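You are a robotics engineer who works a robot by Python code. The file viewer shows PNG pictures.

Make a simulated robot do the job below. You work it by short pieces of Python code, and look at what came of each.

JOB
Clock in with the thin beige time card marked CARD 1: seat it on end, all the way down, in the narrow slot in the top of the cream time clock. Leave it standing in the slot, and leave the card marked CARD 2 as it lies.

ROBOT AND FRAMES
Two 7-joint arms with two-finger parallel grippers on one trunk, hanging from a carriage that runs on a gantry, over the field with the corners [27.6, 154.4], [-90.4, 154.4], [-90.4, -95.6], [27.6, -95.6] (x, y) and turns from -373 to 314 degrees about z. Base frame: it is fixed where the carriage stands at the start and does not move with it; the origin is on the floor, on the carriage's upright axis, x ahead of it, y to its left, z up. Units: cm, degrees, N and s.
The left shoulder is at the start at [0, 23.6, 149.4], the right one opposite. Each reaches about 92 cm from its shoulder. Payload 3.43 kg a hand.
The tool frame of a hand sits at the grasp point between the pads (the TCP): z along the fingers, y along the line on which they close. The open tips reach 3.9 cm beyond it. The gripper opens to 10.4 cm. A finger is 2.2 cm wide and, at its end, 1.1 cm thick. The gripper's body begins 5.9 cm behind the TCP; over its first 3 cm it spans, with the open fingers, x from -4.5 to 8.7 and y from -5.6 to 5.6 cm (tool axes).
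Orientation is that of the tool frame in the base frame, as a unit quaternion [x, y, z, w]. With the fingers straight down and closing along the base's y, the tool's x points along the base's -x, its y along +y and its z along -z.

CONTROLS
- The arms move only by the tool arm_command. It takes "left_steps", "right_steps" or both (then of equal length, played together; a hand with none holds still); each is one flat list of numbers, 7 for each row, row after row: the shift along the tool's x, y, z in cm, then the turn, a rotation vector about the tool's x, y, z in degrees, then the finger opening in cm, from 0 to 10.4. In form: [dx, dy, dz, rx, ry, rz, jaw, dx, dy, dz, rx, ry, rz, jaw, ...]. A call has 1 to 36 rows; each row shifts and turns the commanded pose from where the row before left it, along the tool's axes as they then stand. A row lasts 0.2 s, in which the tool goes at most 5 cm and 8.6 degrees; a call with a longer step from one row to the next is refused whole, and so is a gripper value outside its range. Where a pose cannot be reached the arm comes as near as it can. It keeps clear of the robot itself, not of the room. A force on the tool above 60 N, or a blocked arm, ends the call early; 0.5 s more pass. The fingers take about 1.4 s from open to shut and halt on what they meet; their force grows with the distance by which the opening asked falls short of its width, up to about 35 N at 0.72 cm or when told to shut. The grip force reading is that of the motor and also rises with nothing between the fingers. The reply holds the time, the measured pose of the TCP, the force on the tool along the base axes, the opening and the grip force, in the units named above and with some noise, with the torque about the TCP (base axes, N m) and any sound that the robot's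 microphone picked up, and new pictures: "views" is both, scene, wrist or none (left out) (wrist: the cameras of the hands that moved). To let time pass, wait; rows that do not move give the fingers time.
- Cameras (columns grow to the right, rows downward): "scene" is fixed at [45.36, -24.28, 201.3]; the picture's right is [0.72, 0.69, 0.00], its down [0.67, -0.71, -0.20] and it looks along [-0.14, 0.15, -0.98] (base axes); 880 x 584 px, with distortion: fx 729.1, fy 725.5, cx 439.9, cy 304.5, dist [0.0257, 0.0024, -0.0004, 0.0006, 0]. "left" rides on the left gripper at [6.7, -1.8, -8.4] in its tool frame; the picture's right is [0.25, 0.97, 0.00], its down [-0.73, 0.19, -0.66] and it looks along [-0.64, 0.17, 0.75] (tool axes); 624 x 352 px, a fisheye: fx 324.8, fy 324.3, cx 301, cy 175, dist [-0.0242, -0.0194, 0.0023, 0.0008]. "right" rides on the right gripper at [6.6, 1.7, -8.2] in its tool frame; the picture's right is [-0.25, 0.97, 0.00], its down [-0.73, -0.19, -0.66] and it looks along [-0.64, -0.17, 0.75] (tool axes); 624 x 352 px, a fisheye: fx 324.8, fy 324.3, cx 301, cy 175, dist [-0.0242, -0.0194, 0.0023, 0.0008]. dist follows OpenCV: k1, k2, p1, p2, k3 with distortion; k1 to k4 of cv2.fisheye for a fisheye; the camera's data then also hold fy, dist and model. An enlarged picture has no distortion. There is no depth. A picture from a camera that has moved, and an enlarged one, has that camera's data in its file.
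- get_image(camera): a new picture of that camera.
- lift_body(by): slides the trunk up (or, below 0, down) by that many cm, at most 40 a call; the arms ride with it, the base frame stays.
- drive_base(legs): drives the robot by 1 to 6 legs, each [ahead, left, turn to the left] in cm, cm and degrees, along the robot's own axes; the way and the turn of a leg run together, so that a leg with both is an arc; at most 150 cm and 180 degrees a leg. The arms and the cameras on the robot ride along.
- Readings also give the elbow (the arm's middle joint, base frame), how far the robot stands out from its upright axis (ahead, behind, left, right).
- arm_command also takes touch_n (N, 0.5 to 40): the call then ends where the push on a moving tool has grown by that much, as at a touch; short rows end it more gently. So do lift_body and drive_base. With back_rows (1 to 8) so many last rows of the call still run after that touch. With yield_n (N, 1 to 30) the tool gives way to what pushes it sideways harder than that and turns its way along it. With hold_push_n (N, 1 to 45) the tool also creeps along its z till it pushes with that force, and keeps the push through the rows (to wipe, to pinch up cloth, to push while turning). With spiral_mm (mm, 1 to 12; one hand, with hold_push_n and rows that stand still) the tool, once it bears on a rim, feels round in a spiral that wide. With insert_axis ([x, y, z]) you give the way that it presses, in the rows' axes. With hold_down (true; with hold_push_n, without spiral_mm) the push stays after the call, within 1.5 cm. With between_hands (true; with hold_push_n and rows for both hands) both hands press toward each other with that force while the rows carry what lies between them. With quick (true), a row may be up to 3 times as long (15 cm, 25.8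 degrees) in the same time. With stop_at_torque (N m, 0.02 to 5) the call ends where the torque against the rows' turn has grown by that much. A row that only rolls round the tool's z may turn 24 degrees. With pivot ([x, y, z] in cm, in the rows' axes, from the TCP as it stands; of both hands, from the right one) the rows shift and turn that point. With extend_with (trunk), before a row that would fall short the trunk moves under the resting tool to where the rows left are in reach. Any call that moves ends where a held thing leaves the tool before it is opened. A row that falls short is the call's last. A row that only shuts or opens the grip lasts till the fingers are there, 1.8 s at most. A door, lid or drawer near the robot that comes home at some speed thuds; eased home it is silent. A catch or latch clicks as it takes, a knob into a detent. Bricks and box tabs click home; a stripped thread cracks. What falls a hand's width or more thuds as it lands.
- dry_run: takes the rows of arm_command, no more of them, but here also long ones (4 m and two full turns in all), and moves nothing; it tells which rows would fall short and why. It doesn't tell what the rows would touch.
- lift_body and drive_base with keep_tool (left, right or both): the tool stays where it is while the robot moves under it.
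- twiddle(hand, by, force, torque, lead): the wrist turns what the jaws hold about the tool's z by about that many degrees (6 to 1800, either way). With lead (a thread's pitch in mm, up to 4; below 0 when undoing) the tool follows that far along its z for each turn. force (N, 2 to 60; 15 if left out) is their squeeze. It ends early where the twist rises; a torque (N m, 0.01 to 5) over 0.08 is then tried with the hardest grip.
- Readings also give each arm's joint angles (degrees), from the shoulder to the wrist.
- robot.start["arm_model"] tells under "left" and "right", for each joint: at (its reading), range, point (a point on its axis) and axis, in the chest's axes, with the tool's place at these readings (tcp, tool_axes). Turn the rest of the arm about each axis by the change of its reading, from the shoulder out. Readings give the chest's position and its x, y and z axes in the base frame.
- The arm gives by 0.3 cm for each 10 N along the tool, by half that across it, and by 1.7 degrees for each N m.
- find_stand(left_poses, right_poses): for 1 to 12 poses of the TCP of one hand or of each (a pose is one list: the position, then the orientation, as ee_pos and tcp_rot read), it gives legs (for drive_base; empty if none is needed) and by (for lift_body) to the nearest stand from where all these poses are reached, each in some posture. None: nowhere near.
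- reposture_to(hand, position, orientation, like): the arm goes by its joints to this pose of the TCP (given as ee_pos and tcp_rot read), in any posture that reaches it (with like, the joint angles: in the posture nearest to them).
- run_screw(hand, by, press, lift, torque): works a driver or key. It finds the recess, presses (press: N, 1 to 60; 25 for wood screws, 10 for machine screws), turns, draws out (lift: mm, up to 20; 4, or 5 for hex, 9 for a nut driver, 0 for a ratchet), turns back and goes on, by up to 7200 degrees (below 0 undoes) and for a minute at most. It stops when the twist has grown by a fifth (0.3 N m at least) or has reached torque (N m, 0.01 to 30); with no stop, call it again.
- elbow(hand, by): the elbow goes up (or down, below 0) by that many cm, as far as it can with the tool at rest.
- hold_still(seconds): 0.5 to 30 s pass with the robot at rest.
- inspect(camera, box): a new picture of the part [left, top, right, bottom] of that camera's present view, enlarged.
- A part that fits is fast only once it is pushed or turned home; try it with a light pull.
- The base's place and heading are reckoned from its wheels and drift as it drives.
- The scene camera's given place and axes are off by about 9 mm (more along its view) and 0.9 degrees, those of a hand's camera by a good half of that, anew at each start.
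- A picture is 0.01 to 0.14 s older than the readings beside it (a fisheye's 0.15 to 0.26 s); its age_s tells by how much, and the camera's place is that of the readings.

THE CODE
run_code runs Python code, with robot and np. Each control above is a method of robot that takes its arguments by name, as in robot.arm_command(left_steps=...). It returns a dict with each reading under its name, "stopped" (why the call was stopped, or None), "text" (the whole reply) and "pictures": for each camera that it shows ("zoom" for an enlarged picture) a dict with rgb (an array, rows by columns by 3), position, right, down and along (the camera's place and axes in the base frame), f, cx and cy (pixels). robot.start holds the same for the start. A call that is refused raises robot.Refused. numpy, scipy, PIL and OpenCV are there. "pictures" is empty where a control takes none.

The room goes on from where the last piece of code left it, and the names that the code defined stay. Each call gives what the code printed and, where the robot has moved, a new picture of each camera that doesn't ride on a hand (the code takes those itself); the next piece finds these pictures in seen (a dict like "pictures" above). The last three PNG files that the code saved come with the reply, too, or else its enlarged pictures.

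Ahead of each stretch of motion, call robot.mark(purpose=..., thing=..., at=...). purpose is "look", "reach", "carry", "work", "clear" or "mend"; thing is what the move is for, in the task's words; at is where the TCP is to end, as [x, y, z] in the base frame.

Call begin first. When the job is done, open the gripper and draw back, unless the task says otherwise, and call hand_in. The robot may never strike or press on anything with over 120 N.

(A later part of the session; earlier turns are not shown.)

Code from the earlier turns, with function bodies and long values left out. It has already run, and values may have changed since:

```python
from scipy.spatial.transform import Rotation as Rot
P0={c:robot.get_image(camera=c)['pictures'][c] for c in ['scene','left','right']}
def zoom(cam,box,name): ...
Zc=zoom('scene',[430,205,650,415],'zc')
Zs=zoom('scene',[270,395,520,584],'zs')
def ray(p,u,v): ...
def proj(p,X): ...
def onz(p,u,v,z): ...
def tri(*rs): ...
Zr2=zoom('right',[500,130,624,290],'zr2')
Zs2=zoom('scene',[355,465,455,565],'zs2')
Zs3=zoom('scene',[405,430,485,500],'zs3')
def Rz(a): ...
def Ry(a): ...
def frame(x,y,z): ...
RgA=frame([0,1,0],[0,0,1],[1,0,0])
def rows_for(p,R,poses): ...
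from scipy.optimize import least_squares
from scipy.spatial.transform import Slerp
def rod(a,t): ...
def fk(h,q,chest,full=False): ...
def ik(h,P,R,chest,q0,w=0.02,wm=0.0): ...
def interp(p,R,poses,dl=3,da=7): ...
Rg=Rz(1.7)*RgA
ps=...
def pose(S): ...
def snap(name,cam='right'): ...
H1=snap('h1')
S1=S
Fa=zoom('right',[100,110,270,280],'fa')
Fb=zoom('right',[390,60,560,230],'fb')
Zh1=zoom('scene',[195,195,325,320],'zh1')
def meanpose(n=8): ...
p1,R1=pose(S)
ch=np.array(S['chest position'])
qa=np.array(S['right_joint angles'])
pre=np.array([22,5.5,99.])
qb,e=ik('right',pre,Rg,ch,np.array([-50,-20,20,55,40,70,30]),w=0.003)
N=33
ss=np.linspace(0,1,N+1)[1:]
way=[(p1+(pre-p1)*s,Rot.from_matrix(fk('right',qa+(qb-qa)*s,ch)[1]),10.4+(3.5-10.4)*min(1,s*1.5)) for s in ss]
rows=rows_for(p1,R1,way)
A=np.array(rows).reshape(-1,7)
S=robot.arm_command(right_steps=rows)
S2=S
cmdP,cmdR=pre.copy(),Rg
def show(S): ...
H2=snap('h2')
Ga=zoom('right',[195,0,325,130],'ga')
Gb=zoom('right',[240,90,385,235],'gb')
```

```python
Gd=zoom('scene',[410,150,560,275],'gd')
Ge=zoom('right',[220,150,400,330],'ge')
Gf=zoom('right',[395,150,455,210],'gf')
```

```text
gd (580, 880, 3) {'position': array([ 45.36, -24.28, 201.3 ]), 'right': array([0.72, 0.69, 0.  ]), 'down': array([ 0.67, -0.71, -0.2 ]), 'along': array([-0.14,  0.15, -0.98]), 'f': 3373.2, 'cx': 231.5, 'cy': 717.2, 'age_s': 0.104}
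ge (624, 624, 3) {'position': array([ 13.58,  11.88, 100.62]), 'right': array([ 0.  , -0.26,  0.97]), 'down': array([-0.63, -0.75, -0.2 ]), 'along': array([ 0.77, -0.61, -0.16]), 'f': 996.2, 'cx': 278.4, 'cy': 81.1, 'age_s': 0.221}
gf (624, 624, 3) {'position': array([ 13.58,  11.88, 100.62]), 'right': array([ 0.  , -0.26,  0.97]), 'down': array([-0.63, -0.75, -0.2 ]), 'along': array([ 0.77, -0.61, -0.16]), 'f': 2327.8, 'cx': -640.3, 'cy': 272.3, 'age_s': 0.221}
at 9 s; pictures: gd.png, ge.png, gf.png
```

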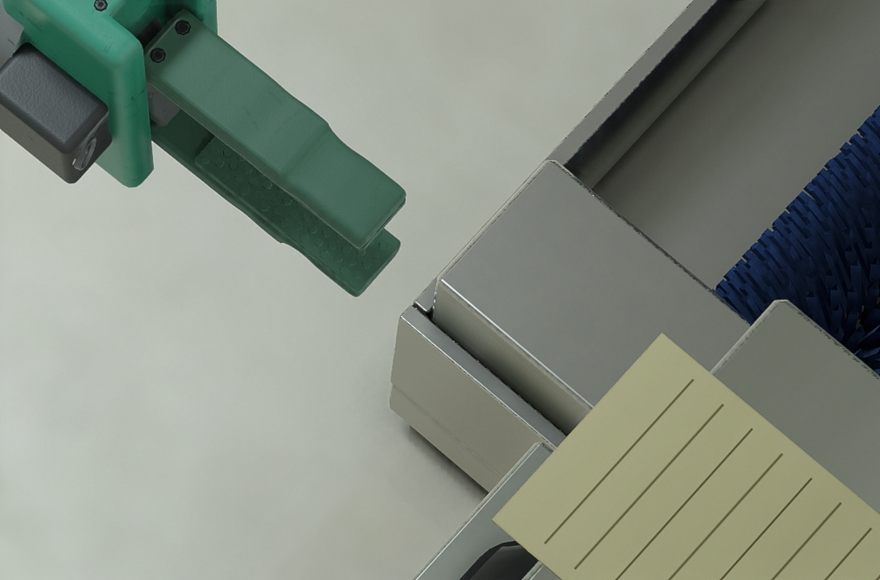

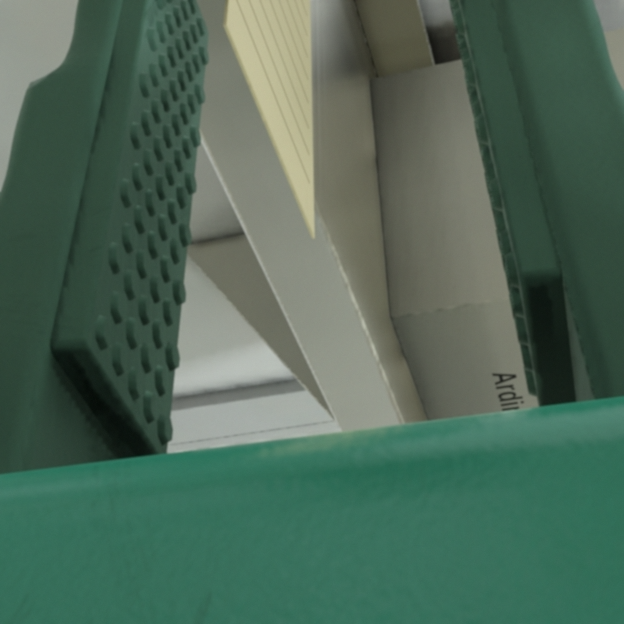

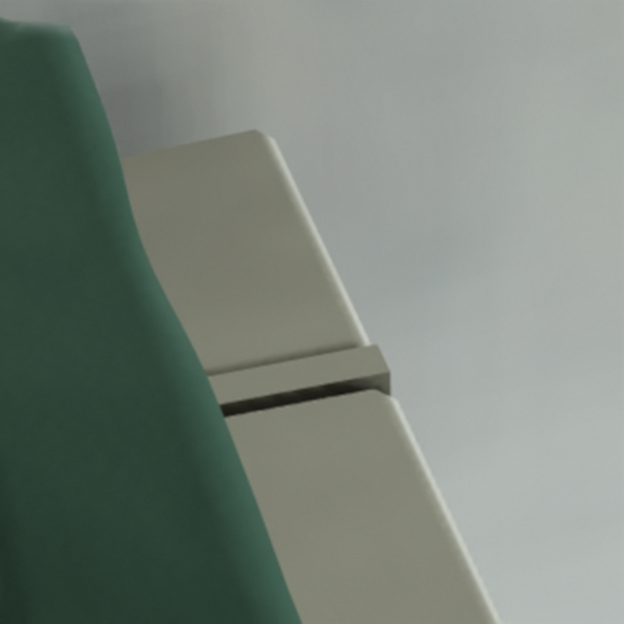

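```python
def corr(p,e,d=None):
    q=dict(p);C=np.array([p['right'],p['down'],p['along']]).T
    C2=C@Rot.from_rotvec(e[3:],degrees=True).as_matrix()
    pos=np.array(p['position'])+C@e[:3]
    if d is not None:
        pos=pos+d[:3];C2=Rot.from_rotvec(d[3:],degrees=True).as_matrix()@C2
    q['position']=pos;q['right'],q['down'],q['along']=C2.T
    return q
# nominal camera in tool frame
for Sx,Hx in [(robot.start,P0['right']),(S1,H1),(S2,H2)]:
    p,R=pose(Sx);print(R.inv().apply(Hx['position']-p),np.round(R.inv().apply([Hx['right'],Hx['down'],Hx['along']]).ravel(),4).tolist())
cp=np.mean([pose(Sx)[1].inv().apply(Hx['position']-pose(Sx)[0]) for Sx,Hx in [(robot.start,P0['right']),(S1,H1),(S2,H2)]],0)
cp=np.clip(cp,[6.55,1.65,-8.25],[6.65,1.75,-8.15])
cR=Rot.concatenate([pose(Sx)[1].inv()*frame(Hx['right'],Hx['down'],Hx['along']) for Sx,Hx in [(robot.start,P0['right']),(S1,H1),(S2,H2)]]).mean()
def intool(p):
    q=dict(p);q['position']=cp;q['right'],q['down'],q['along']=cR.as_matrix().T;return q
def toolpose(p):
    R=frame(p['right'],p['down'],p['along'])*cR.inv();return p['position']-R.apply(cp),R
PRI=dict(es=(np.zeros(6),[.6,.6,1.2,.6,.6,.6]),eh=(np.zeros(6),[.35,.35,.5,.35,.35,.35]),
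 d0=(np.zeros(6),[.2,.2,.08,.1,.1,.25]),d2=(np.zeros(6),[.06]*3+[.1]*3),
 pad=(np.array([1.1,3.9,-2,0.05]),[.05,.08,2,.1]),c1=(np.array([32,6,1.7]),[5,5,5]),c2=(np.array([32,-6,1.7]),[5,5,5]),
 cd=(np.array([18,8.5,95]),[1,1,5]),ck=(np.array([47,-32,112,1.7]),[5,5,10,5]),kd=(np.array([.4,4.7,10]),[.5,1,2]))
def padpt(v,sx,sy,tip,w): a,zt,zb,o=v['pad'];return np.array([sx*a,sy*(w/2+o),zt if tip else zb])
def cardpt(v,c,far,left): L,W,z=v['cd'];x,y,a=v[c];return np.array([x,y,z])+Rz(a).apply([L*far,W/2*left,0])
def ckpt(v,sx,yy): x,y,z,a=v['ck'];return np.array([x,y,z])+Rz(a).apply([sx*v['kd'][0],yy,0])
OBS=[]
def ob(name,camf,ptf,uv,s): OBS.append((name,camf,ptf,np.array(uv,float),s))
def T(p): q=intool(p);return lambda v:corr(q,v['eh'])
def SC(p): return lambda v:corr(p,v['es'])
def HC(p,d): return lambda v:corr(p,v['eh'],v[d])
for p,w,l in [(Fa,10.38,[(1,-1,1,413,86),(-1,-1,1,466,185),(1,-1,0,250,428),(-1,-1,0,349,533)]),(Fb,10.38,[(1,1,1,81,179),(-1,1,1,80,277),(1,1,0,254,421),(-1,1,0,230,537)]),
   (Gb,3.52,[(1,-1,1,106,148),(-1,-1,1,165,298),(1,1,1,463,67)]),(Ge,3.52,[(1,-1,0,86,345),(1,1,0,524,278)])]:
    for sx,sy,t,u,v_ in l: ob('pad',T(p),lambda v,a=(sx,sy,t,w):padpt(v,*a),(u,v_),3)
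for p,Hx,w,l,s in [(Gd,H2,3.52,[(1,-1,1,400,241),(-1,-1,1,358,289),(1,1,1,405,203),(-1,1,1,362,250)],3),(Zh1,H1,10.38,[(-1,1,1,632,279),(-1,-1,1,399,520)],3.5)]:
    tp,tR=toolpose(Hx)
    for sx,sy,t,u,v_ in l: ob('padS',SC(p),lambda v,a=(sx,sy,t,w),tp=tp,tR=tR:tp+tR.apply(padpt(v,*a)),(u,v_),s)
for cf,l,s in [(SC(Zc),[('c1',0,-1,321,157),('c1',0,1,421,46),('c1',1,1,675,259),('c1',1,-1,576,375),('c2',0,1,279,205),('c2',0,-1,175,319),('c2',1,1,533,424),('c2',1,-1,430,543)],1),
   (HC(Zr2,'d0'),[('c1',0,-1,420,141),('c2',0,1,294,161),('c1',1,1,374,388)],1.5),
   (HC(Ga,'d2'),[('c1',0,1,168,76),('c1',0,-1,375,581),('c1',1,-1,431,261),('c2',1,1,467,375)],1.5),
   (HC(Gb,'d2'),[('c1',0,-1,126,135),('c2',0,1,194,292),('c2',0,-1,309,577),('c2',1,-1,301,157)],1.5)]:
    for c,f_,l_,u,v_ in l: ob('card',cf,lambda v,a=(c,f_,l_):cardpt(v,*a),(u,v_),s)
for cf,l,s in [(SC(Zs2),[(-1,1,1,567,91),(1,1,1,596,116),(-1,-1,1,257,444),(1,-1,1,286,471)],1.5),(SC(Zs3),[(-1,1,1,290,418),(1,1,1,332,455),(-1,1,2,531,142),(1,1,2,573,179)],2),
   (HC(Gf,'d2'),[(1,1,2,377,344),(-1,1,2,390,372)],2)]:
    for sx,sy,k,u,v_ in l: ob('ck',cf,lambda v,sx=sx,sy=sy,k=k:ckpt(v,sx,sy*v['kd'][k]),(u,v_),s)
def solve(verbose=True):
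    keys=list(PRI);x0=np.concatenate([PRI[k][0] for k in keys]).astype(float);sg=np.concatenate([PRI[k][1] for k in keys])
    def un(x):
        v={};i=0
        for k in keys: n=len(PRI[k][0]);v[k]=x[i:i+n];i+=n
        return v
    def f(x):
        v=un(x);return np.concatenate([(proj(cf(v),pf(v))[0]-uv)/s for n,cf,pf,uv,s in OBS]+[g(v) for g in EXTRA]+[(x-x0)/sg])
    s=least_squares(f,x0);v=un(s.x);sd=un(np.sqrt(np.diag(np.linalg.inv(s.jac.T@s.jac))))
    for k in keys: print(k,v[k],'+-',sd[k])
    if verbose: print([(o[0],*np.round(s.fun[2*i:2*i+2],1).tolist()) for i,o in enumerate(OBS)]);print([g(v) for g in EXTRA])
    return v
EXTRA=[]
V=solve()
for uv in [(452,69),(348,183),(309,228)]: print('edge',onz(corr(Zc,V['es']),*uv,V['cd'][2]-.1))
print('edge H',onz(corr(Ga,V['eh'],V['d2']),184,50,V['cd'][2]-.1))
```

```text
[ 6.51  1.81 -8.15] [-0.2514, 0.9679, -0.0042, -0.7286, -0.1921, -0.6575, -0.6371, -0.1621, 0.7536]
[ 6.58  1.78 -8.06] [-0.2511, 0.9679, -0.0039, -0.7278, -0.1914, -0.6584, -0.6381, -0.1624, 0.7527]
[ 6.56  1.74 -8.15] [-0.2543, 0.9671, -0.0008, -0.7294, -0.1923, -0.6565, -0.635, -0.1664, 0.7543]
es [ 1.05  0.03 -2.48 -0.48 -0.14  2.62] +- [0.3  0.49 0.3  0.26 0.15 0.13]
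eh [-0.16 -0.88 -1.7  -1.74 -1.5   0.39] +- [0.03 0.06 0.08 0.14 0.1  0.1 ]
d0 [ 0.45 -0.06 -0.04 -0.1   0.17 -0.06] +- [0.13 0.13 0.07 0.1  0.09 0.18]
d2 [ 0.12 -0.09 -0.06  0.27 -0.2  -0.26] +- [0.05 0.05 0.06 0.09 0.08 0.09]
pad [ 0.93  3.71 -3.05  0.26] +- [0.01 0.07 0.07 0.02]
c1 [33.65  6.59 -0.74] +- [0.09 0.05 0.14]
c2 [33.44 -5.76 -0.61] +- [0.08 0.06 0.16]
cd [18.53  8.75 94.72] +- [0.06 0.03 0.06]
ck [ 47.42 -33.53 111.16  -0.87] +- [0.12 0.12 0.09 0.18]
kd [ 0.41  4.85 10.28] +- [0.01 0.02 0.04]
[('pad', -1.3, 12.4), ('pad', -1.9, 6.9), ('pad', 2.9, 17.0), ('pad', -0.8, 8.8), ('pad', 3.0, 6.7), ('pad', 3.6, 1.7), ('pad', 0.6, 14.8), ('pad', 2.0, 6.8), ('pad', -0.5, -3.2), ('pad', -2.0, -10.7), ('pad', 0.7, -5.1), ('pad', 3.0, -18.7), ('pad', -6.1, -18.9), ('padS', -0.4, 3.9), ('padS', 1.8, 1.9), ('padS', -0.7, 2.8), ('padS', 1.5, 1.6), ('padS', -0.9, -3.7), ('padS', 0.5, -2.5), ('card', -1.0, 0.3), ('card', 0.3, -0.9), ('card', 2.0, -1.0), ('card', 0.1, 0.1), ('card', -2.1, -1.4), ('card', -2.2, 0.4), ('card', 0.7, -1.2), ('card', 0.0, 0.9), ('card', 1.9, 1.3), ('card', -1.5, 1.4), ('card', -0.6, -4.0), ('card', 1.5, 0.9), ('card', -0.0, -0.8), ('card', 1.6, 1.0), ('card', 0.9, -0.3), ('card', 0.4, -0.4), ('card', -2.9, -0.6), ('card', -2.0, -1.0), ('card', 0.5, 0.7), ('ck', 0.0, -0.8), ('ck', -0.1, 0.2), ('ck', 0.1, -0.1), ('ck', -0.0, 0.2), ('ck', 0.3, 0.0), ('ck', -0.3, 0.5), ('ck', 0.6, -0.1), ('ck', 0.1, 0.0), ('ck', 0.1, 0.6), ('ck', 0.0, 0.3)]
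[]
edge [35.9  11.04 94.62]
edge [35.72  2.12 94.62]
edge [35.73 -1.27 94.62]
edge H [35.31 11.05 94.62]
at 9 s; pictures: none, as the robot has not moved
```

```python
PRI['pw']=(np.array([0,0,1.1,0.0]),[2,.3,.3,.1])
def padpt(v,sx,sy,tip,w):
    a,zt,zb,o=v['pad'];dz,do,ab,ob_=v['pw']
    k=1 if w<9 else 0
    return np.array([sx*(a if tip else ab),sy*(w/2+o+k*do+(0 if tip else ob_)),(zt if tip else zb)+k*dz])
PRI['pad']=(np.array([1.1,3.9,-2,0.05]),[.1,.08,2,.1])
V=solve()
for uv in [(452,69),(348,183),(309,228)]: print('edge',onz(corr(Zc,V['es']),*uv,V['cd'][2]-.1))
print('edge H',onz(corr(Ga,V['eh'],V['d2']),184,50,V['cd'][2]-.1))
```

```text
es [ 1.33 -0.15 -0.04 -0.22 -0.45  1.48] +- [0.3  0.49 0.3  0.26 0.16 0.14]
eh [-0.25 -0.36 -1.4  -0.82 -1.13  0.2 ] +- [0.02 0.06 0.09 0.15 0.1  0.1 ]
d0 [-0.08  0.2  -0.05 -0.06  0.14  0.68] +- [0.13 0.14 0.07 0.1  0.09 0.18]
d2 [-0.06 -0.09  0.01  0.41 -0.03 -0.27] +- [0.05 0.05 0.06 0.09 0.08 0.09]
pad [ 1.03  3.88 -2.89  0.07] +- [0.02 0.07 0.07 0.04]
c1 [32.67  6.57  0.22] +- [0.09 0.06 0.15]
c2 [32.74 -5.43  0.23] +- [0.08 0.06 0.16]
cd [18.05  8.47 94.92] +- [0.06 0.03 0.06]
ck [ 46.95 -32.38 111.02   0.3 ] +- [0.12 0.13 0.09 0.18]
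kd [ 0.4   4.73 10.04] +- [0.01 0.02 0.04]
pw [-1.22  0.01  1.06  0.04] +- [0.03 0.03 0.02 0.02]
[('pad', -0.0, 1.3), ('pad', 0.8, 0.3), ('pad', 1.1, 1.8), ('pad', 1.5, 0.2), ('pad', 0.2, -1.7), ('pad', 1.0, -2.8), ('pad', 0.3, -0.2), ('pad', 0.8, -1.3), ('pad', -0.6, 0.4), ('pad', 0.7, 0.9), ('pad', -0.8, -0.8), ('pad', -1.9, 0.0), ('pad', -1.3, -0.4), ('padS', -0.4, 0.8), ('padS', -0.0, 0.3), ('padS', -0.8, 0.4), ('padS', -0.5, 0.8), ('padS', -0.8, -0.6), ('padS', 0.2, -1.9), ('card', -0.2, 0.2), ('card', 0.5, 0.6), ('card', 0.8, 0.3), ('card', -0.5, -0.1), ('card', -0.5, -0.8), ('card', -0.3, -0.7), ('card', 0.4, 0.0), ('card', -0.1, 0.3), ('card', 1.5, 0.2), ('card', -1.5, 1.5), ('card', 0.2, -3.2), ('card', 2.2, -0.9), ('card', 0.5, 0.3), ('card', 0.3, -0.5), ('card', 0.1, -0.6), ('card', 0.9, 0.6), ('card', -2.1, 0.4), ('card', -2.2, 0.4), ('card', -1.0, 0.4), ('ck', 0.1, -0.8), ('ck', -0.1, 0.2), ('ck', 0.1, -0.1), ('ck', -0.1, 0.2), ('ck', 0.3, 0.0), ('ck', -0.3, 0.5), ('ck', 0.7, -0.1), ('ck', 0.1, 0.0), ('ck', 0.1, 0.6), ('ck', 0.1, 0.4)]
[]
edge [34.74 10.97 94.82]
edge [34.74  2.25 94.82]
edge [34.82 -1.06 94.82]
edge H [34.13 10.89 94.82]
at 9 s; pictures: none, as the robot has not moved
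```

```python
def corr(p,e,d=None):
    q=dict(p);C=np.array([p['right'],p['down'],p['along']]).T
    C2=C@Rot.from_rotvec(e[3:6],degrees=True).as_matrix()
    pos=np.array(p['position'])+C@e[:3]
    if d is not None:
        pos=pos+d[:3];C2=Rot.from_rotvec(d[3:],degrees=True).as_matrix()@C2
    q['position']=pos;q['right'],q['down'],q['along']=C2.T
    if len(e)>6:
        q['f']=p['f']*(1+e[6]/100)
        if 'fy' in p: q['fy']=p['fy']*(1+e[6]/100)
    return q
PRI['es']=(np.zeros(7),[.6,.6,1.2,.6,.6,.6,.7]);PRI['eh']=(np.zeros(7),[.35,.35,.7,.45,.45,.35,.7])
PRI['d0']=(np.zeros(6),[.25,.25,.15,.25,.25,.35]);PRI['d2']=(np.zeros(6),[.1]*3+[.25]*3)
PRI['pad']=(np.array([1.1,3.85,-2,0.05]),[.1,.2,2,.1])
V=solve()
for uv in [(452,69),(348,183),(309,228),(202,346),(0,569)]: print('edge',onz(corr(Zc,V['es']),*uv,V['cd'][2]-.1))
print(onz(corr(Zs,V['es']),72,405,V['cd'][2]-.1))
print('edge H',onz(corr(Ga,V['eh'],V['d2']),184,50,V['cd'][2]-.1))
```

```text
es [ 0.83 -0.15  0.18 -0.17 -0.26  1.48  0.1 ] +- [0.35 0.5  0.68 0.26 0.18 0.17 0.6 ]
eh [-0.34 -0.18 -1.48 -0.44 -0.77 -0.15 -0.14] +- [0.03 0.1  0.14 0.2  0.14 0.12 0.45]
d0 [-0.08  0.04 -0.08 -0.18  0.4   0.58] +- [0.17 0.17 0.13 0.22 0.21 0.24]
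d2 [-0.04 -0.08  0.02  1.15  0.06 -0.64] +- [0.08 0.08 0.09 0.16 0.14 0.18]
pad [ 1.03  3.76 -3.04  0.06] +- [0.02 0.13 0.12 0.04]
c1 [32.49  6.56  0.23] +- [0.14 0.07 0.19]
c2 [32.56 -5.43  0.23] +- [0.12 0.06 0.19]
cd [18.01  8.46 94.82] +- [0.07 0.04 0.1 ]
ck [ 46.7  -32.4  110.82   0.27] +- [0.15 0.15 0.13 0.21]
kd [ 0.4   4.72 10.02] +- [0.01 0.02 0.05]
pw [-1.23  0.02  1.06  0.03] +- [0.03 0.03 0.02 0.02]
[('pad', -0.0, 0.6), ('pad', 0.5, -0.0), ('pad', 0.7, 0.9), ('pad', 0.8, 0.0), ('pad', 0.1, -0.9), ('pad', 0.6, -2.0), ('pad', 0.4, 0.1), ('pad', 0.5, -0.6), ('pad', -0.3, 0.1), ('pad', 0.5, 1.1), ('pad', -0.4, -0.3), ('pad', -1.2, -0.2), ('pad', -0.9, -0.1), ('padS', -0.1, 0.6), ('padS', 0.3, 0.1), ('padS', -0.3, 0.1), ('padS', -0.1, 0.5), ('padS', -0.6, -0.2), ('padS', 0.1, -1.1), ('card', -0.2, 0.3), ('card', 0.4, 0.7), ('card', 0.6, 0.2), ('card', -0.5, -0.2), ('card', -0.6, -0.7), ('card', -0.3, -0.6), ('card', 0.3, -0.0), ('card', -0.0, 0.3), ('card', 1.1, -0.0), ('card', -1.1, 0.8), ('card', 0.1, -1.4), ('card', 0.8, -0.4), ('card', 0.5, 0.0), ('card', -0.2, -0.3), ('card', -0.1, -0.3), ('card', 0.9, 0.4), ('card', -1.5, 0.2), ('card', -0.8, -0.2), ('card', -0.5, 0.4), ('ck', 0.0, -0.8), ('ck', -0.2, 0.2), ('ck', 0.1, -0.1), ('ck', -0.0, 0.2), ('ck', 0.3, 0.0), ('ck', -0.3, 0.4), ('ck', 0.6, -0.0), ('ck', -0.0, 0.0), ('ck', 0.0, 0.4), ('ck', 0.1, 0.2)]
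[]
edge [34.56 10.96 94.72]
edge [34.56  2.25 94.72]
edge [34.64 -1.07 94.72]
edge [34.66 -9.79 94.72]
edge [ 34.71 -25.74  94.72]
[ 34.81 -47.37  94.72]
edge H [34.08 10.86 94.72]
at 9 s; pictures: none, as the robot has not moved
```

```python
def truepose(Hx,d):
    tp,tR=toolpose(Hx);D=Rot.from_rotvec(d[3:],degrees=True)
    return Hx['position']+d[:3]+D.apply(tp-Hx['position']),D*tR
tp,tR=truepose(H2,V['d2'])
Rt=Rz(V['c1'][2])*RgA
Pt=np.array([V['c1'][0],V['c1'][1],V['cd'][2]+0.03])+Rt.apply([0,0,-1.3])
gP=cmdP+cmdR.apply(tR.inv().apply(Pt-tp));gR=cmdR*tR.inv()*Rt
print(tp,Pt,gP,(gR*RgA.inv()).as_rotvec(degrees=True))
gP=cmdP+(Pt-tp)
print(gP)
def bez(ctrl,s):
    c=[np.array(x,float) for x in ctrl]
    while len(c)>1: c=[a*(1-s)+b*s for a,b in zip(c[:-1],c[1:])]
    return c[0]
sl=Slerp([0,1],Rot.concatenate([cmdR,gR]))
way=[(bez([cmdP,[24.5,gP[1],gP[2]],[28.5,gP[1],gP[2]],gP],s),sl(min(1,s*1.5)),1.8) for s in np.linspace(0,1,9)[1:]]
for w in way: print(w[0])
def go(way,**k):
    global cmdP,cmdR,S
    S=robot.arm_command(right_steps=rows_for(cmdP,cmdR,way),**k)
    cmdP,cmdR=np.array(way[-1][0],float),way[-1][1]
    show(S);return S
robot.mark(purpose='reach',thing='time card CARD 1',at=[float(v) for v in gP])
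S3=go(way)
H3=snap('h3')
Ia=zoom('right',[215,0,365,150],'ia')
Ib=zoom('scene',[470,200,590,300],'ib')
```

```text
[21.83  5.47 98.75] [31.19  6.55 94.85] [31.36  6.57 95.07] [-1.33  0.01  0.69]
[31.37  6.58 95.1 ]
[23.    5.86 97.71]
[24.12  6.13 96.74]
[25.31  6.32 96.05]
[26.55  6.45 95.59]
[27.8   6.53 95.3 ]
[29.05  6.57 95.16]
[30.24  6.58 95.11]
[31.37  6.58 95.1 ]
None time_s: 10.5
right_ee_pos: [31.47, 6.56, 95.21]
right_tcp_rot: [0.492, 0.507, 0.5, 0.501]
right_contact_force: [0.1, 0.6, 0.2]
right_torque: [0.01, -0.02, -0.01]
right_gripper_width: 1.84
right_gripper_force: 0.1
right_joint angles: [-49.8, 2.6, 17.9, 35.3, 45.6, 67.2, 22.7]
right_elbow: [-8.7, -16.07, 119.65]
right joints allow a turn about the tool's z of: [150.0, -200.0]
trunk travel left (down, up): [-58.7, 5.3]
robot x, y, heading: [-15.32, 0.06, 0.3]
stands out: [49.0, 11.6, 48.5, 33.6]
chest position: [-15.28, 0.03, 149.34]
chest axes: [[1.0, 0.0022, 0.0002], [-0.0022, 1.0, 0.0001], [-0.0002, -0.0001, 1.0]]
ia (624, 624, 3) {'position': array([23.1 , 13.04, 96.9 ]), 'right': array([ 0.  , -0.24,  0.97]), 'down': array([-0.65, -0.74, -0.18]), 'along': array([ 0.76, -0.63, -0.16]), 'f': 1140.2, 'cx': 358.4, 'cy': 712.0, 'age_s': 0.204}
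ib (580, 880, 3) {'position': array([ 45.36, -24.28, 201.3 ]), 'right': array([0.72, 0.69, 0.  ]), 'down': array([ 0.67, -0.71, -0.2 ]), 'along': array([-0.14,  0.15, -0.98]), 'f': 4212.9, 'cx': -79.8, 'cy': 606.3, 'age_s': 0.121}
at 10 s; pictures: scene, h3.png, ia.png, ib.png
```

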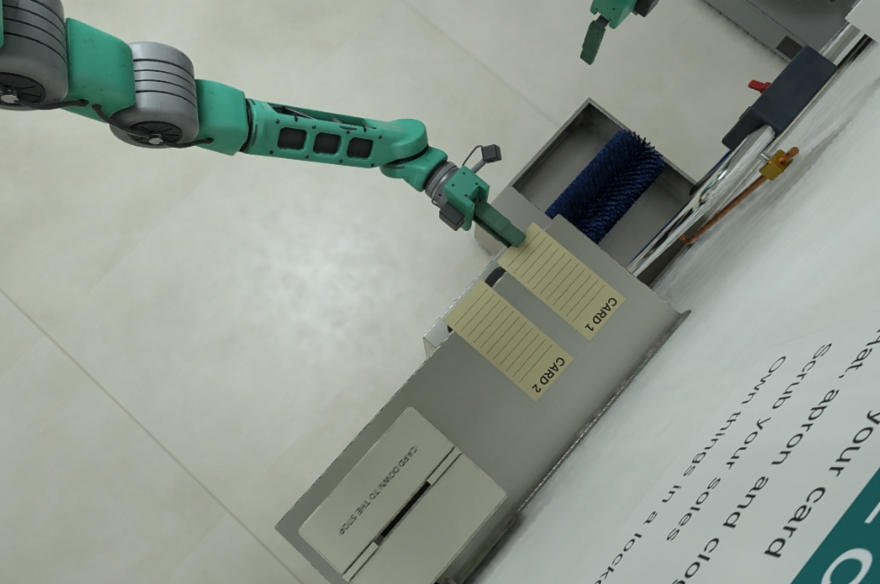

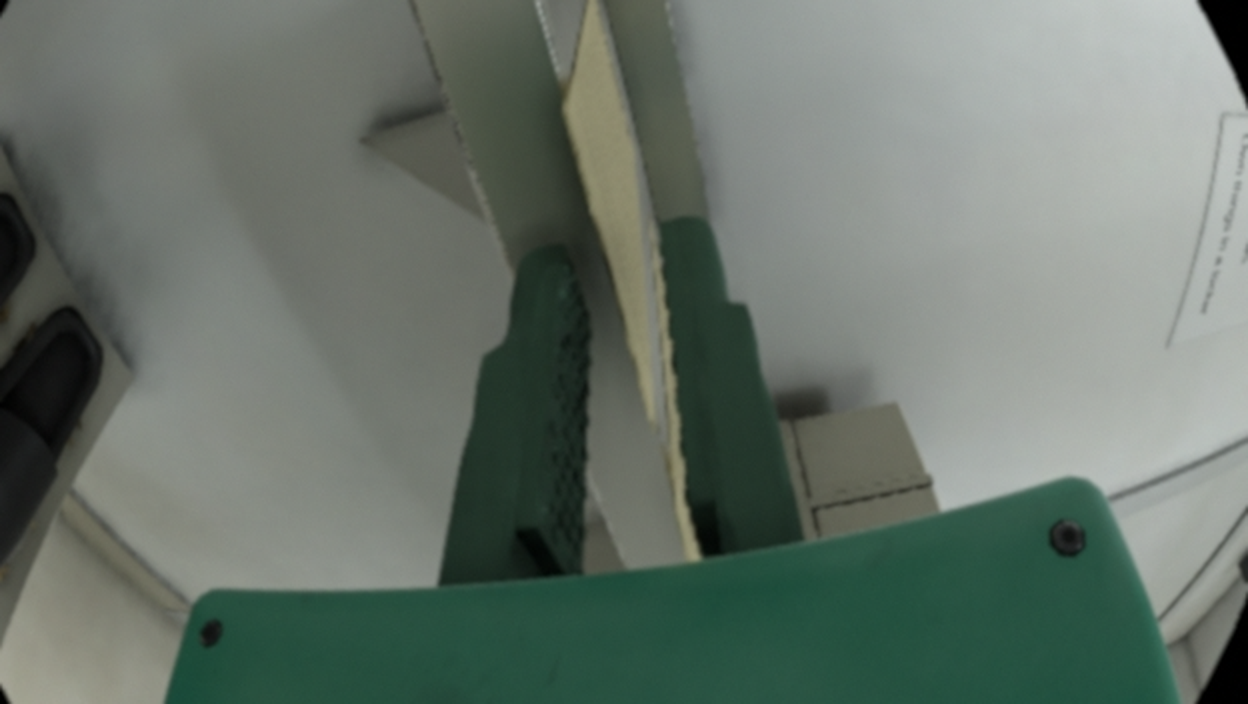

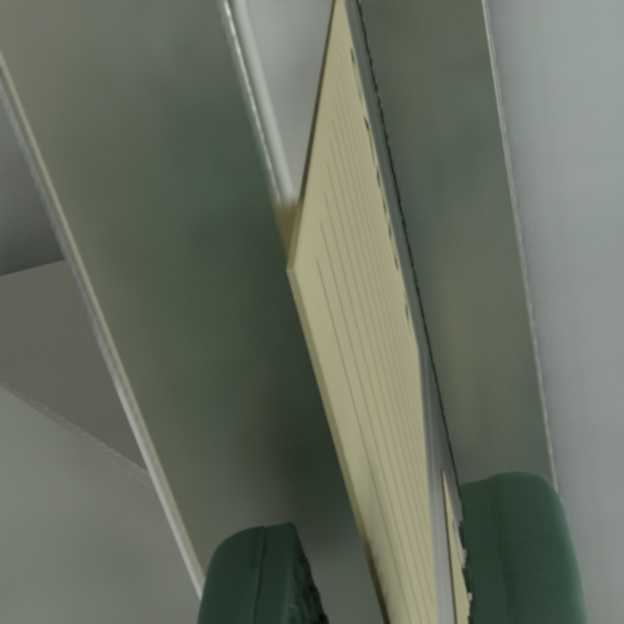

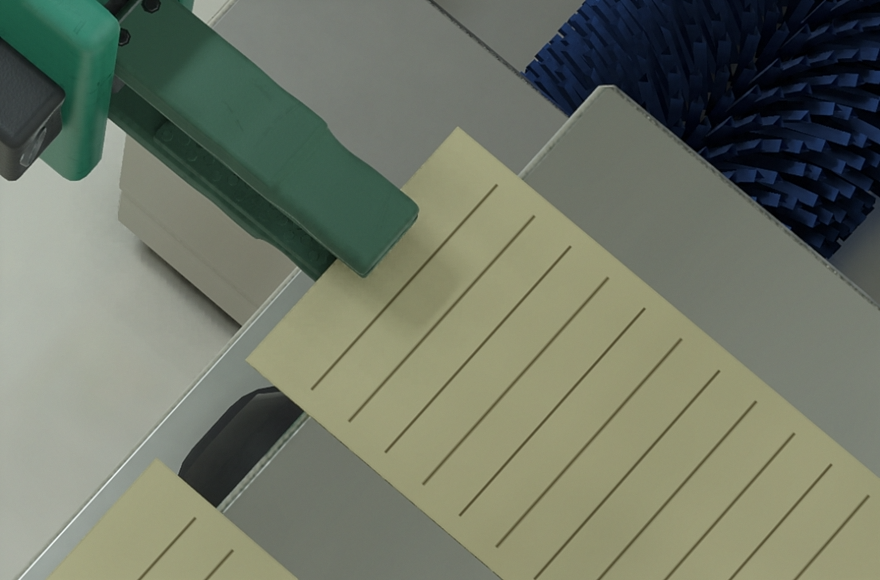

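```python
Ic=zoom('right',[240,100,420,280],'ic')
Id=zoom('right',[415,195,485,265],'id')
PRI['d3']=(np.zeros(6),[.12]*3+[.8,.4,.4]);PRI['d2']=(np.zeros(6),[.12]*3+[.8,.4,.4])
PRI['pw3']=(np.array([-1.53,0]),[.3,.05])
def padpt(v,sx,sy,tip,w):
    a,zt,zb,o=v['pad'];dz,do,ab,ob_=v['pw']
    if w>9: dz=do=0
    elif w<2.5: dz,do=v['pw3']
    return np.array([sx*(a if tip else ab),sy*(w/2+o+do+(0 if tip else ob_)),(zt if tip else zb)+dz])
for sx,sy,t,u,v_ in [(1,-1,1,293,522),(1,1,1,460,486)]: ob('pad',T(Ia),lambda v,a=(sx,sy,t,1.84):padpt(v,*a),(u,v_),3)
for c,f_,l_,u,v_ in [('c1',0,1,293,267),('c1',1,-1,420,346),('c2',1,1,445,469)]: ob('card3',HC(Ia,'d3'),lambda v,a=(c,f_,l_):cardpt(v,*a),(u,v_),2)
def padw(v,Hx,d,a):
    tp,tR=truepose(Hx,v[d]);return tp+tR.apply(padpt(v,*a))
for sx,sy,t,u,v_ in [(1,1,1,418,217),(-1,1,1,366,278)]: ob('padS3',SC(Ib),lambda v,a=(sx,sy,t,1.84):padw(v,H3,'d3',a),(u,v_),2.5)
V=solve()
tp,tR=truepose(H3,V['d3'])
print('tool',tp,(tR*RgA.inv()).as_rotvec(degrees=True))
print('card near mid in tool',tR.inv().apply(cardpt(V,'c1',0,0)-tp),'far',tR.inv().apply(cardpt(V,'c1',1,0)-tp))
print('tip',padw(V,H3,'d3',(0,-1,1,1.84)))
print('shelf front',onz(corr(Ib,V['es']),518,175,94.5),onz(corr(Ib,V['es']),304,412,94.5))
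```

```text
ic (624, 624, 3) {'position': array([23.1 , 13.04, 96.9 ]), 'right': array([ 0.  , -0.24,  0.97]), 'down': array([-0.65, -0.74, -0.18]), 'along': array([ 0.76, -0.63, -0.16]), 'f': 1033.8, 'cx': 206.3, 'cy': 256.6, 'age_s': 0.204}
id (624, 624, 3) {'position': array([23.1 , 13.04, 96.9 ]), 'right': array([ 0.  , -0.24,  0.97]), 'down': array([-0.65, -0.74, -0.18]), 'along': array([ 0.76, -0.63, -0.16]), 'f': 2084.6, 'cx': -767.6, 'cy': -96.6, 'age_s': 0.204}
es [ 0.51 -0.19  0.19 -0.19 -0.1   1.52  0.1 ] +- [0.35 0.5  0.68 0.26 0.18 0.16 0.6 ]
eh [-0.42 -0.07 -1.46 -0.06 -0.38 -0.46 -0.06] +- [0.04 0.1  0.13 0.2  0.16 0.12 0.45]
d0 [-0.05  0.01 -0.03 -0.11  0.3   0.23] +- [0.16 0.17 0.13 0.22 0.21 0.25]
d2 [-0.01 -0.01  0.25  1.78  0.17 -1.06] +- [0.09 0.07 0.09 0.19 0.15 0.2 ]
pad [ 1.03  3.74 -3.08  0.05] +- [0.02 0.12 0.12 0.04]
c1 [32.51  6.53  0.16] +- [0.13 0.06 0.18]
c2 [32.55 -5.47  0.16] +- [0.12 0.06 0.19]
cd [17.99  8.47 94.93] +- [0.07 0.04 0.09]
ck [ 46.61 -32.45 110.88   0.21] +- [0.14 0.14 0.12 0.2 ]
kd [ 0.4   4.72 10.01] +- [0.01 0.02 0.05]
pw [-1.24  0.03  1.05  0.01] +- [0.03 0.03 0.02 0.02]
d3 [-0.1   0.03 -0.21 -0.6   0.26  0.14] +- [0.08 0.06 0.08 0.51 0.28 0.21]
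pw3 [-1.54  0.02] +- [0.06 0.03]
[('pad', -0.2, -0.1), ('pad', -0.0, -0.4), ('pad', 0.3, 0.1), ('pad', 0.2, -0.0), ('pad', 0.0, -0.4), ('pad', 0.3, -1.4), ('pad', 0.4, 0.4), ('pad', 0.2, -0.1), ('pad', -0.2, -0.4), ('pad', 0.1, 1.1), ('pad', 0.0, -0.1), ('pad', -0.3, -0.5), ('pad', -0.4, 0.1), ('padS', -0.1, 0.3), ('padS', 0.3, -0.1), ('padS', -0.3, -0.1), ('padS', -0.0, 0.3), ('padS', -0.6, -0.0), ('padS', 0.3, -1.1), ('card', 0.3, 0.1), ('card', 1.0, 0.4), ('card', 0.9, -0.0), ('card', -0.3, -0.3), ('card', -0.4, -0.8), ('card', -0.3, -0.6), ('card', 0.3, -0.1), ('card', -0.1, 0.3), ('card', 1.0, -0.1), ('card', -0.9, 0.7), ('card', -0.2, -0.9), ('card', 0.1, -0.3), ('card', 0.7, -0.3), ('card', -0.7, -0.2), ('card', -0.4, -0.0), ('card', 1.1, 0.0), ('card', -1.0, 0.2), ('card', 0.3, -0.3), ('card', -0.3, 0.6), ('ck', 0.0, -0.8), ('ck', -0.2, 0.2), ('ck', 0.1, -0.1), ('ck', -0.0, 0.2), ('ck', 0.3, 0.0), ('ck', -0.3, 0.4), ('ck', 0.5, -0.0), ('ck', -0.1, 0.1), ('ck', 0.0, 0.4), ('ck', 0.1, 0.1), ('pad', -0.1, -0.1), ('pad', -0.1, -0.4), ('card3', -0.4, 0.8), ('card3', 0.2, 0.6), ('card3', -0.0, -0.8), ('padS3', -1.2, 1.5), ('padS3', -0.8, 0.1)]
[]
tool [31.25  6.62 95.05] [-1.39  0.31  1.  ]
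card near mid in tool [-0.11 -0.12  1.26] far [-0.37 -0.02 19.24]
tip [33.44  6.63 94.05]
shelf front [34.46 10.92 94.5 ] [34.49  2.3  94.5 ]
at 10 s; pictures: ic.png, id.png
```

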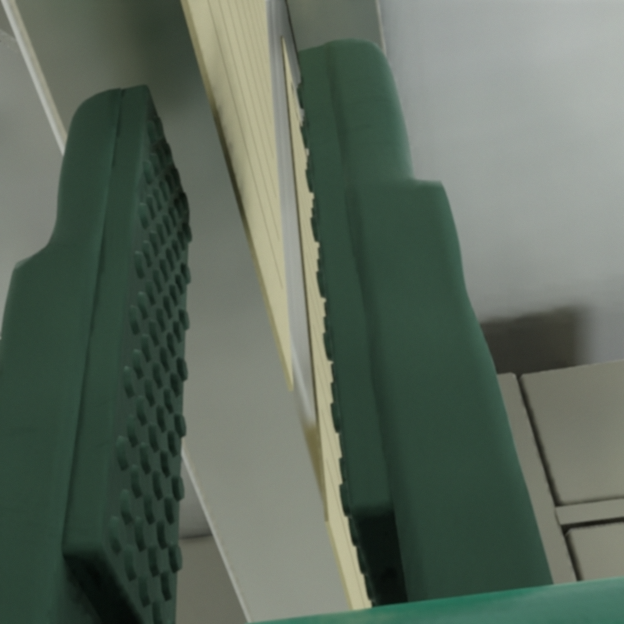

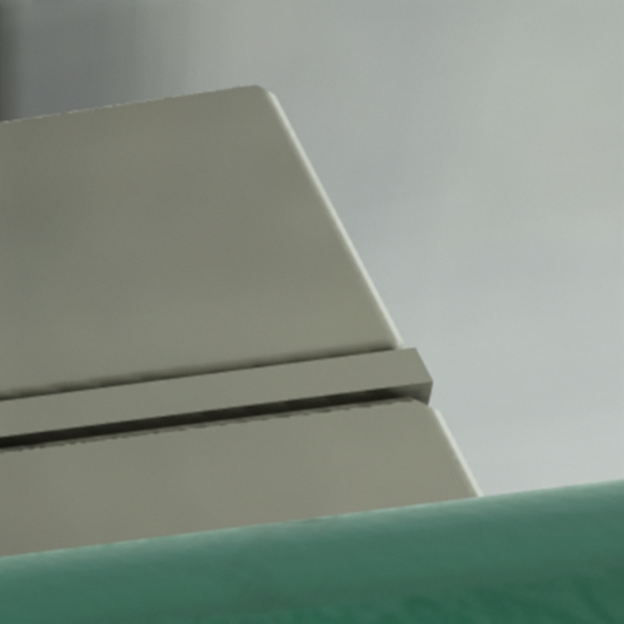

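```python
ob('card3',HC(Ic,'d3'),lambda v:cardpt(v,'c1',0,-1),(293,391),2)
ob('card3',HC(Ic,'d3'),lambda v:cardpt(v,'c2',0,1),(328,517),3)
for sx,sy,k,u,v_ in [(1,1,2,416,347),(-1,1,2,433,381)]: ob('ck3',HC(Id,'d3'),lambda v,sx=sx,sy=sy,k=k:ckpt(v,sx,sy*v['kd'][k]),(u,v_),2)
V=solve()
tp,tR=truepose(H3,V['d3'])
print('tool',tp,(tR*RgA.inv()).as_rotvec(degrees=True))
print('card near mid in tool',tR.inv().apply(cardpt(V,'c1',0,0)-tp),'far',tR.inv().apply(cardpt(V,'c1',1,0)-tp))
print('tip',padw(V,H3,'d3',(0,-1,1,1.84)))
print('shelf front',onz(corr(Ib,V['es']),518,175,94.5),onz(corr(Ib,V['es']),304,412,94.5))
for Sx in (S2,S3):
    P,T_=fk('right',np.array(Sx['right_joint angles']),np.array(Sx['chest position']));print(P,(Rot.from_matrix(T_)*RgA.inv()).as_rotvec(degrees=True),(pose(Sx)[1]*RgA.inv()).as_rotvec(degrees=True))
```

```text
es [ 0.5  -0.05  0.18 -0.11 -0.09  1.53  0.12] +- [0.34 0.49 0.68 0.26 0.17 0.16 0.6 ]
eh [-0.42 -0.06 -1.64 -0.05 -0.4  -0.45 -0.11] +- [0.04 0.1  0.12 0.2  0.16 0.12 0.44]
d0 [ 0.04 -0.06 -0.07 -0.19  0.33  0.23] +- [0.16 0.17 0.13 0.22 0.21 0.25]
d2 [ 0.18 -0.08  0.24  1.78  0.19 -1.13] +- [0.08 0.07 0.08 0.18 0.15 0.2 ]
pad [ 1.04  3.78 -3.14  0.11] +- [0.02 0.12 0.12 0.03]
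c1 [32.54  6.55  0.09] +- [0.13 0.06 0.18]
c2 [32.58 -5.45  0.06] +- [0.12 0.06 0.19]
cd [17.97  8.46 94.94] +- [0.06 0.04 0.09]
ck [ 46.63 -32.46 110.88   0.19] +- [0.14 0.14 0.12 0.2 ]
kd [ 0.4   4.72 10.  ] +- [0.01 0.02 0.05]
pw [-1.26 -0.01  1.07  0.01] +- [0.03 0.03 0.02 0.02]
d3 [-0.23  0.04 -0.2  -0.41  0.16  0.03] +- [0.07 0.06 0.08 0.19 0.16 0.2 ]
pw3 [-1.48 -0.02] +- [0.05 0.03]
[('pad', 0.1, 0.2), ('pad', 0.1, -0.5), ('pad', 0.4, 0.2), ('pad', 0.2, 0.0), ('pad', -0.3, -0.1), ('pad', 0.1, -1.4), ('pad', 0.3, 0.5), ('pad', 0.1, -0.1), ('pad', 0.0, -0.0), ('pad', 0.1, 0.8), ('pad', -0.1, 0.3), ('pad', -0.6, -0.5), ('pad', -0.3, 0.1), ('padS', -0.1, 0.5), ('padS', 0.3, 0.1), ('padS', -0.2, -0.1), ('padS', 0.0, 0.3), ('padS', -0.3, -0.3), ('padS', -0.1, -0.6), ('card', 0.6, 0.1), ('card', 1.3, 0.5), ('card', 0.8, 0.1), ('card', -0.4, -0.4), ('card', 0.1, -0.7), ('card', -0.0, -0.6), ('card', 0.2, 0.1), ('card', -0.4, 0.4), ('card', 0.9, -0.1), ('card', -0.9, 0.8), ('card', -0.1, -1.1), ('card', 0.0, -0.1), ('card', 0.6, -0.3), ('card', -0.6, 0.1), ('card', -0.1, 0.3), ('card', 1.1, 0.0), ('card', -1.0, -0.2), ('card', 0.4, -0.7), ('card', -0.0, 0.9), ('ck', 0.0, -0.8), ('ck', -0.2, 0.2), ('ck', 0.2, -0.1), ('ck', -0.0, 0.2), ('ck', 0.3, 0.0), ('ck', -0.3, 0.4), ('ck', 0.5, 0.0), ('ck', -0.1, 0.1), ('ck', -0.2, 0.3), ('ck', -0.1, 0.0), ('pad', -0.3, -0.8), ('pad', 0.2, -1.3), ('card3', 0.1, 0.6), ('card3', -0.3, 0.1), ('card3', -0.3, -1.8), ('padS3', -1.7, 0.9), ('padS3', -1.4, -0.4), ('card3', -0.4, 0.5), ('card3', -0.1, 2.0), ('ck3', 0.0, 0.0), ('ck3', 0.3, 0.1)]
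[]
tool [31.12  6.63 95.06] [-1.2   0.22  0.89]
card near mid in tool [-0.1  -0.11  1.42] far [-0.35 -0.05 19.39]
tip [33.41  6.64 94.03]
shelf front [34.47 10.93 94.5 ] [34.51  2.31 94.5 ]
[21.89  5.46 98.92] [ 0.13 -0.2   1.66] [ 0.06 -0.17  1.78]
[31.31  6.44 95.12] [-0.9  -0.08  0.69] [-0.92 -0.11  0.8 ]
at 10 s; pictures: none, as the robot has not moved
```

```python
gR=Rot.from_rotvec([0.3,0,-0.6],degrees=True)*cmdR
gP=cmdP+[0.9,-0.05,-0.07]
robot.mark(purpose='reach',thing='time card CARD 1',at=[float(v) for v in gP])
S4=go([(cmdP+[0.5,-0.05,-0.07],gR,1.3),(gP,gR,1.3),(gP,gR,0)])
H4=snap('h4')
Ja=zoom('right',[215,0,365,150],'ja')
Jb=zoom('scene',[470,205,650,355],'jb')
```

```text
None time_s: 11.9
right_ee_pos: [32.25, 6.5, 95.06]
right_tcp_rot: [0.494, 0.505, 0.498, 0.503]
right_contact_force: [-0.1, 0.0, 0.2]
right_torque: [-0.01, -0.01, -0.03]
right_gripper_width: 0.1
right_gripper_force: 29.4
right_joint angles: [-49.0, 5.0, 16.6, 33.5, 44.9, 67.3, 23.5]
right_elbow: [-7.98, -15.5, 119.57]
right joints allow a turn about the tool's z of: [150.0, -200.0]
trunk travel left (down, up): [-58.7, 5.3]
robot x, y, heading: [-15.32, 0.06, 0.3]
stands out: [49.5, 11.7, 48.5, 33.6]
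chest position: [-15.3, 0.03, 149.34]
chest axes: [[1.0, 0.0022, 0.0], [-0.0022, 1.0, 0.0], [0.0, 0.0, 1.0]]
ja (624, 624, 3) {'position': array([23.97, 13.08, 96.73]), 'right': array([-0.  , -0.24,  0.97]), 'down': array([-0.65, -0.74, -0.18]), 'along': array([ 0.76, -0.63, -0.16]), 'f': 1140.2, 'cx': 358.4, 'cy': 712.0, 'age_s': 0.221}
jb (580, 880, 3) {'position': array([ 45.36, -24.28, 201.3 ]), 'right': array([0.72, 0.69, 0.  ]), 'down': array([ 0.67, -0.71, -0.2 ]), 'along': array([-0.14,  0.15, -0.98]), 'f': 2807.9, 'cx': -21.3, 'cy': 384.7, 'age_s': 0.105}
at 12 s; pictures: scene, h4.png, ja.png, jb.png
```

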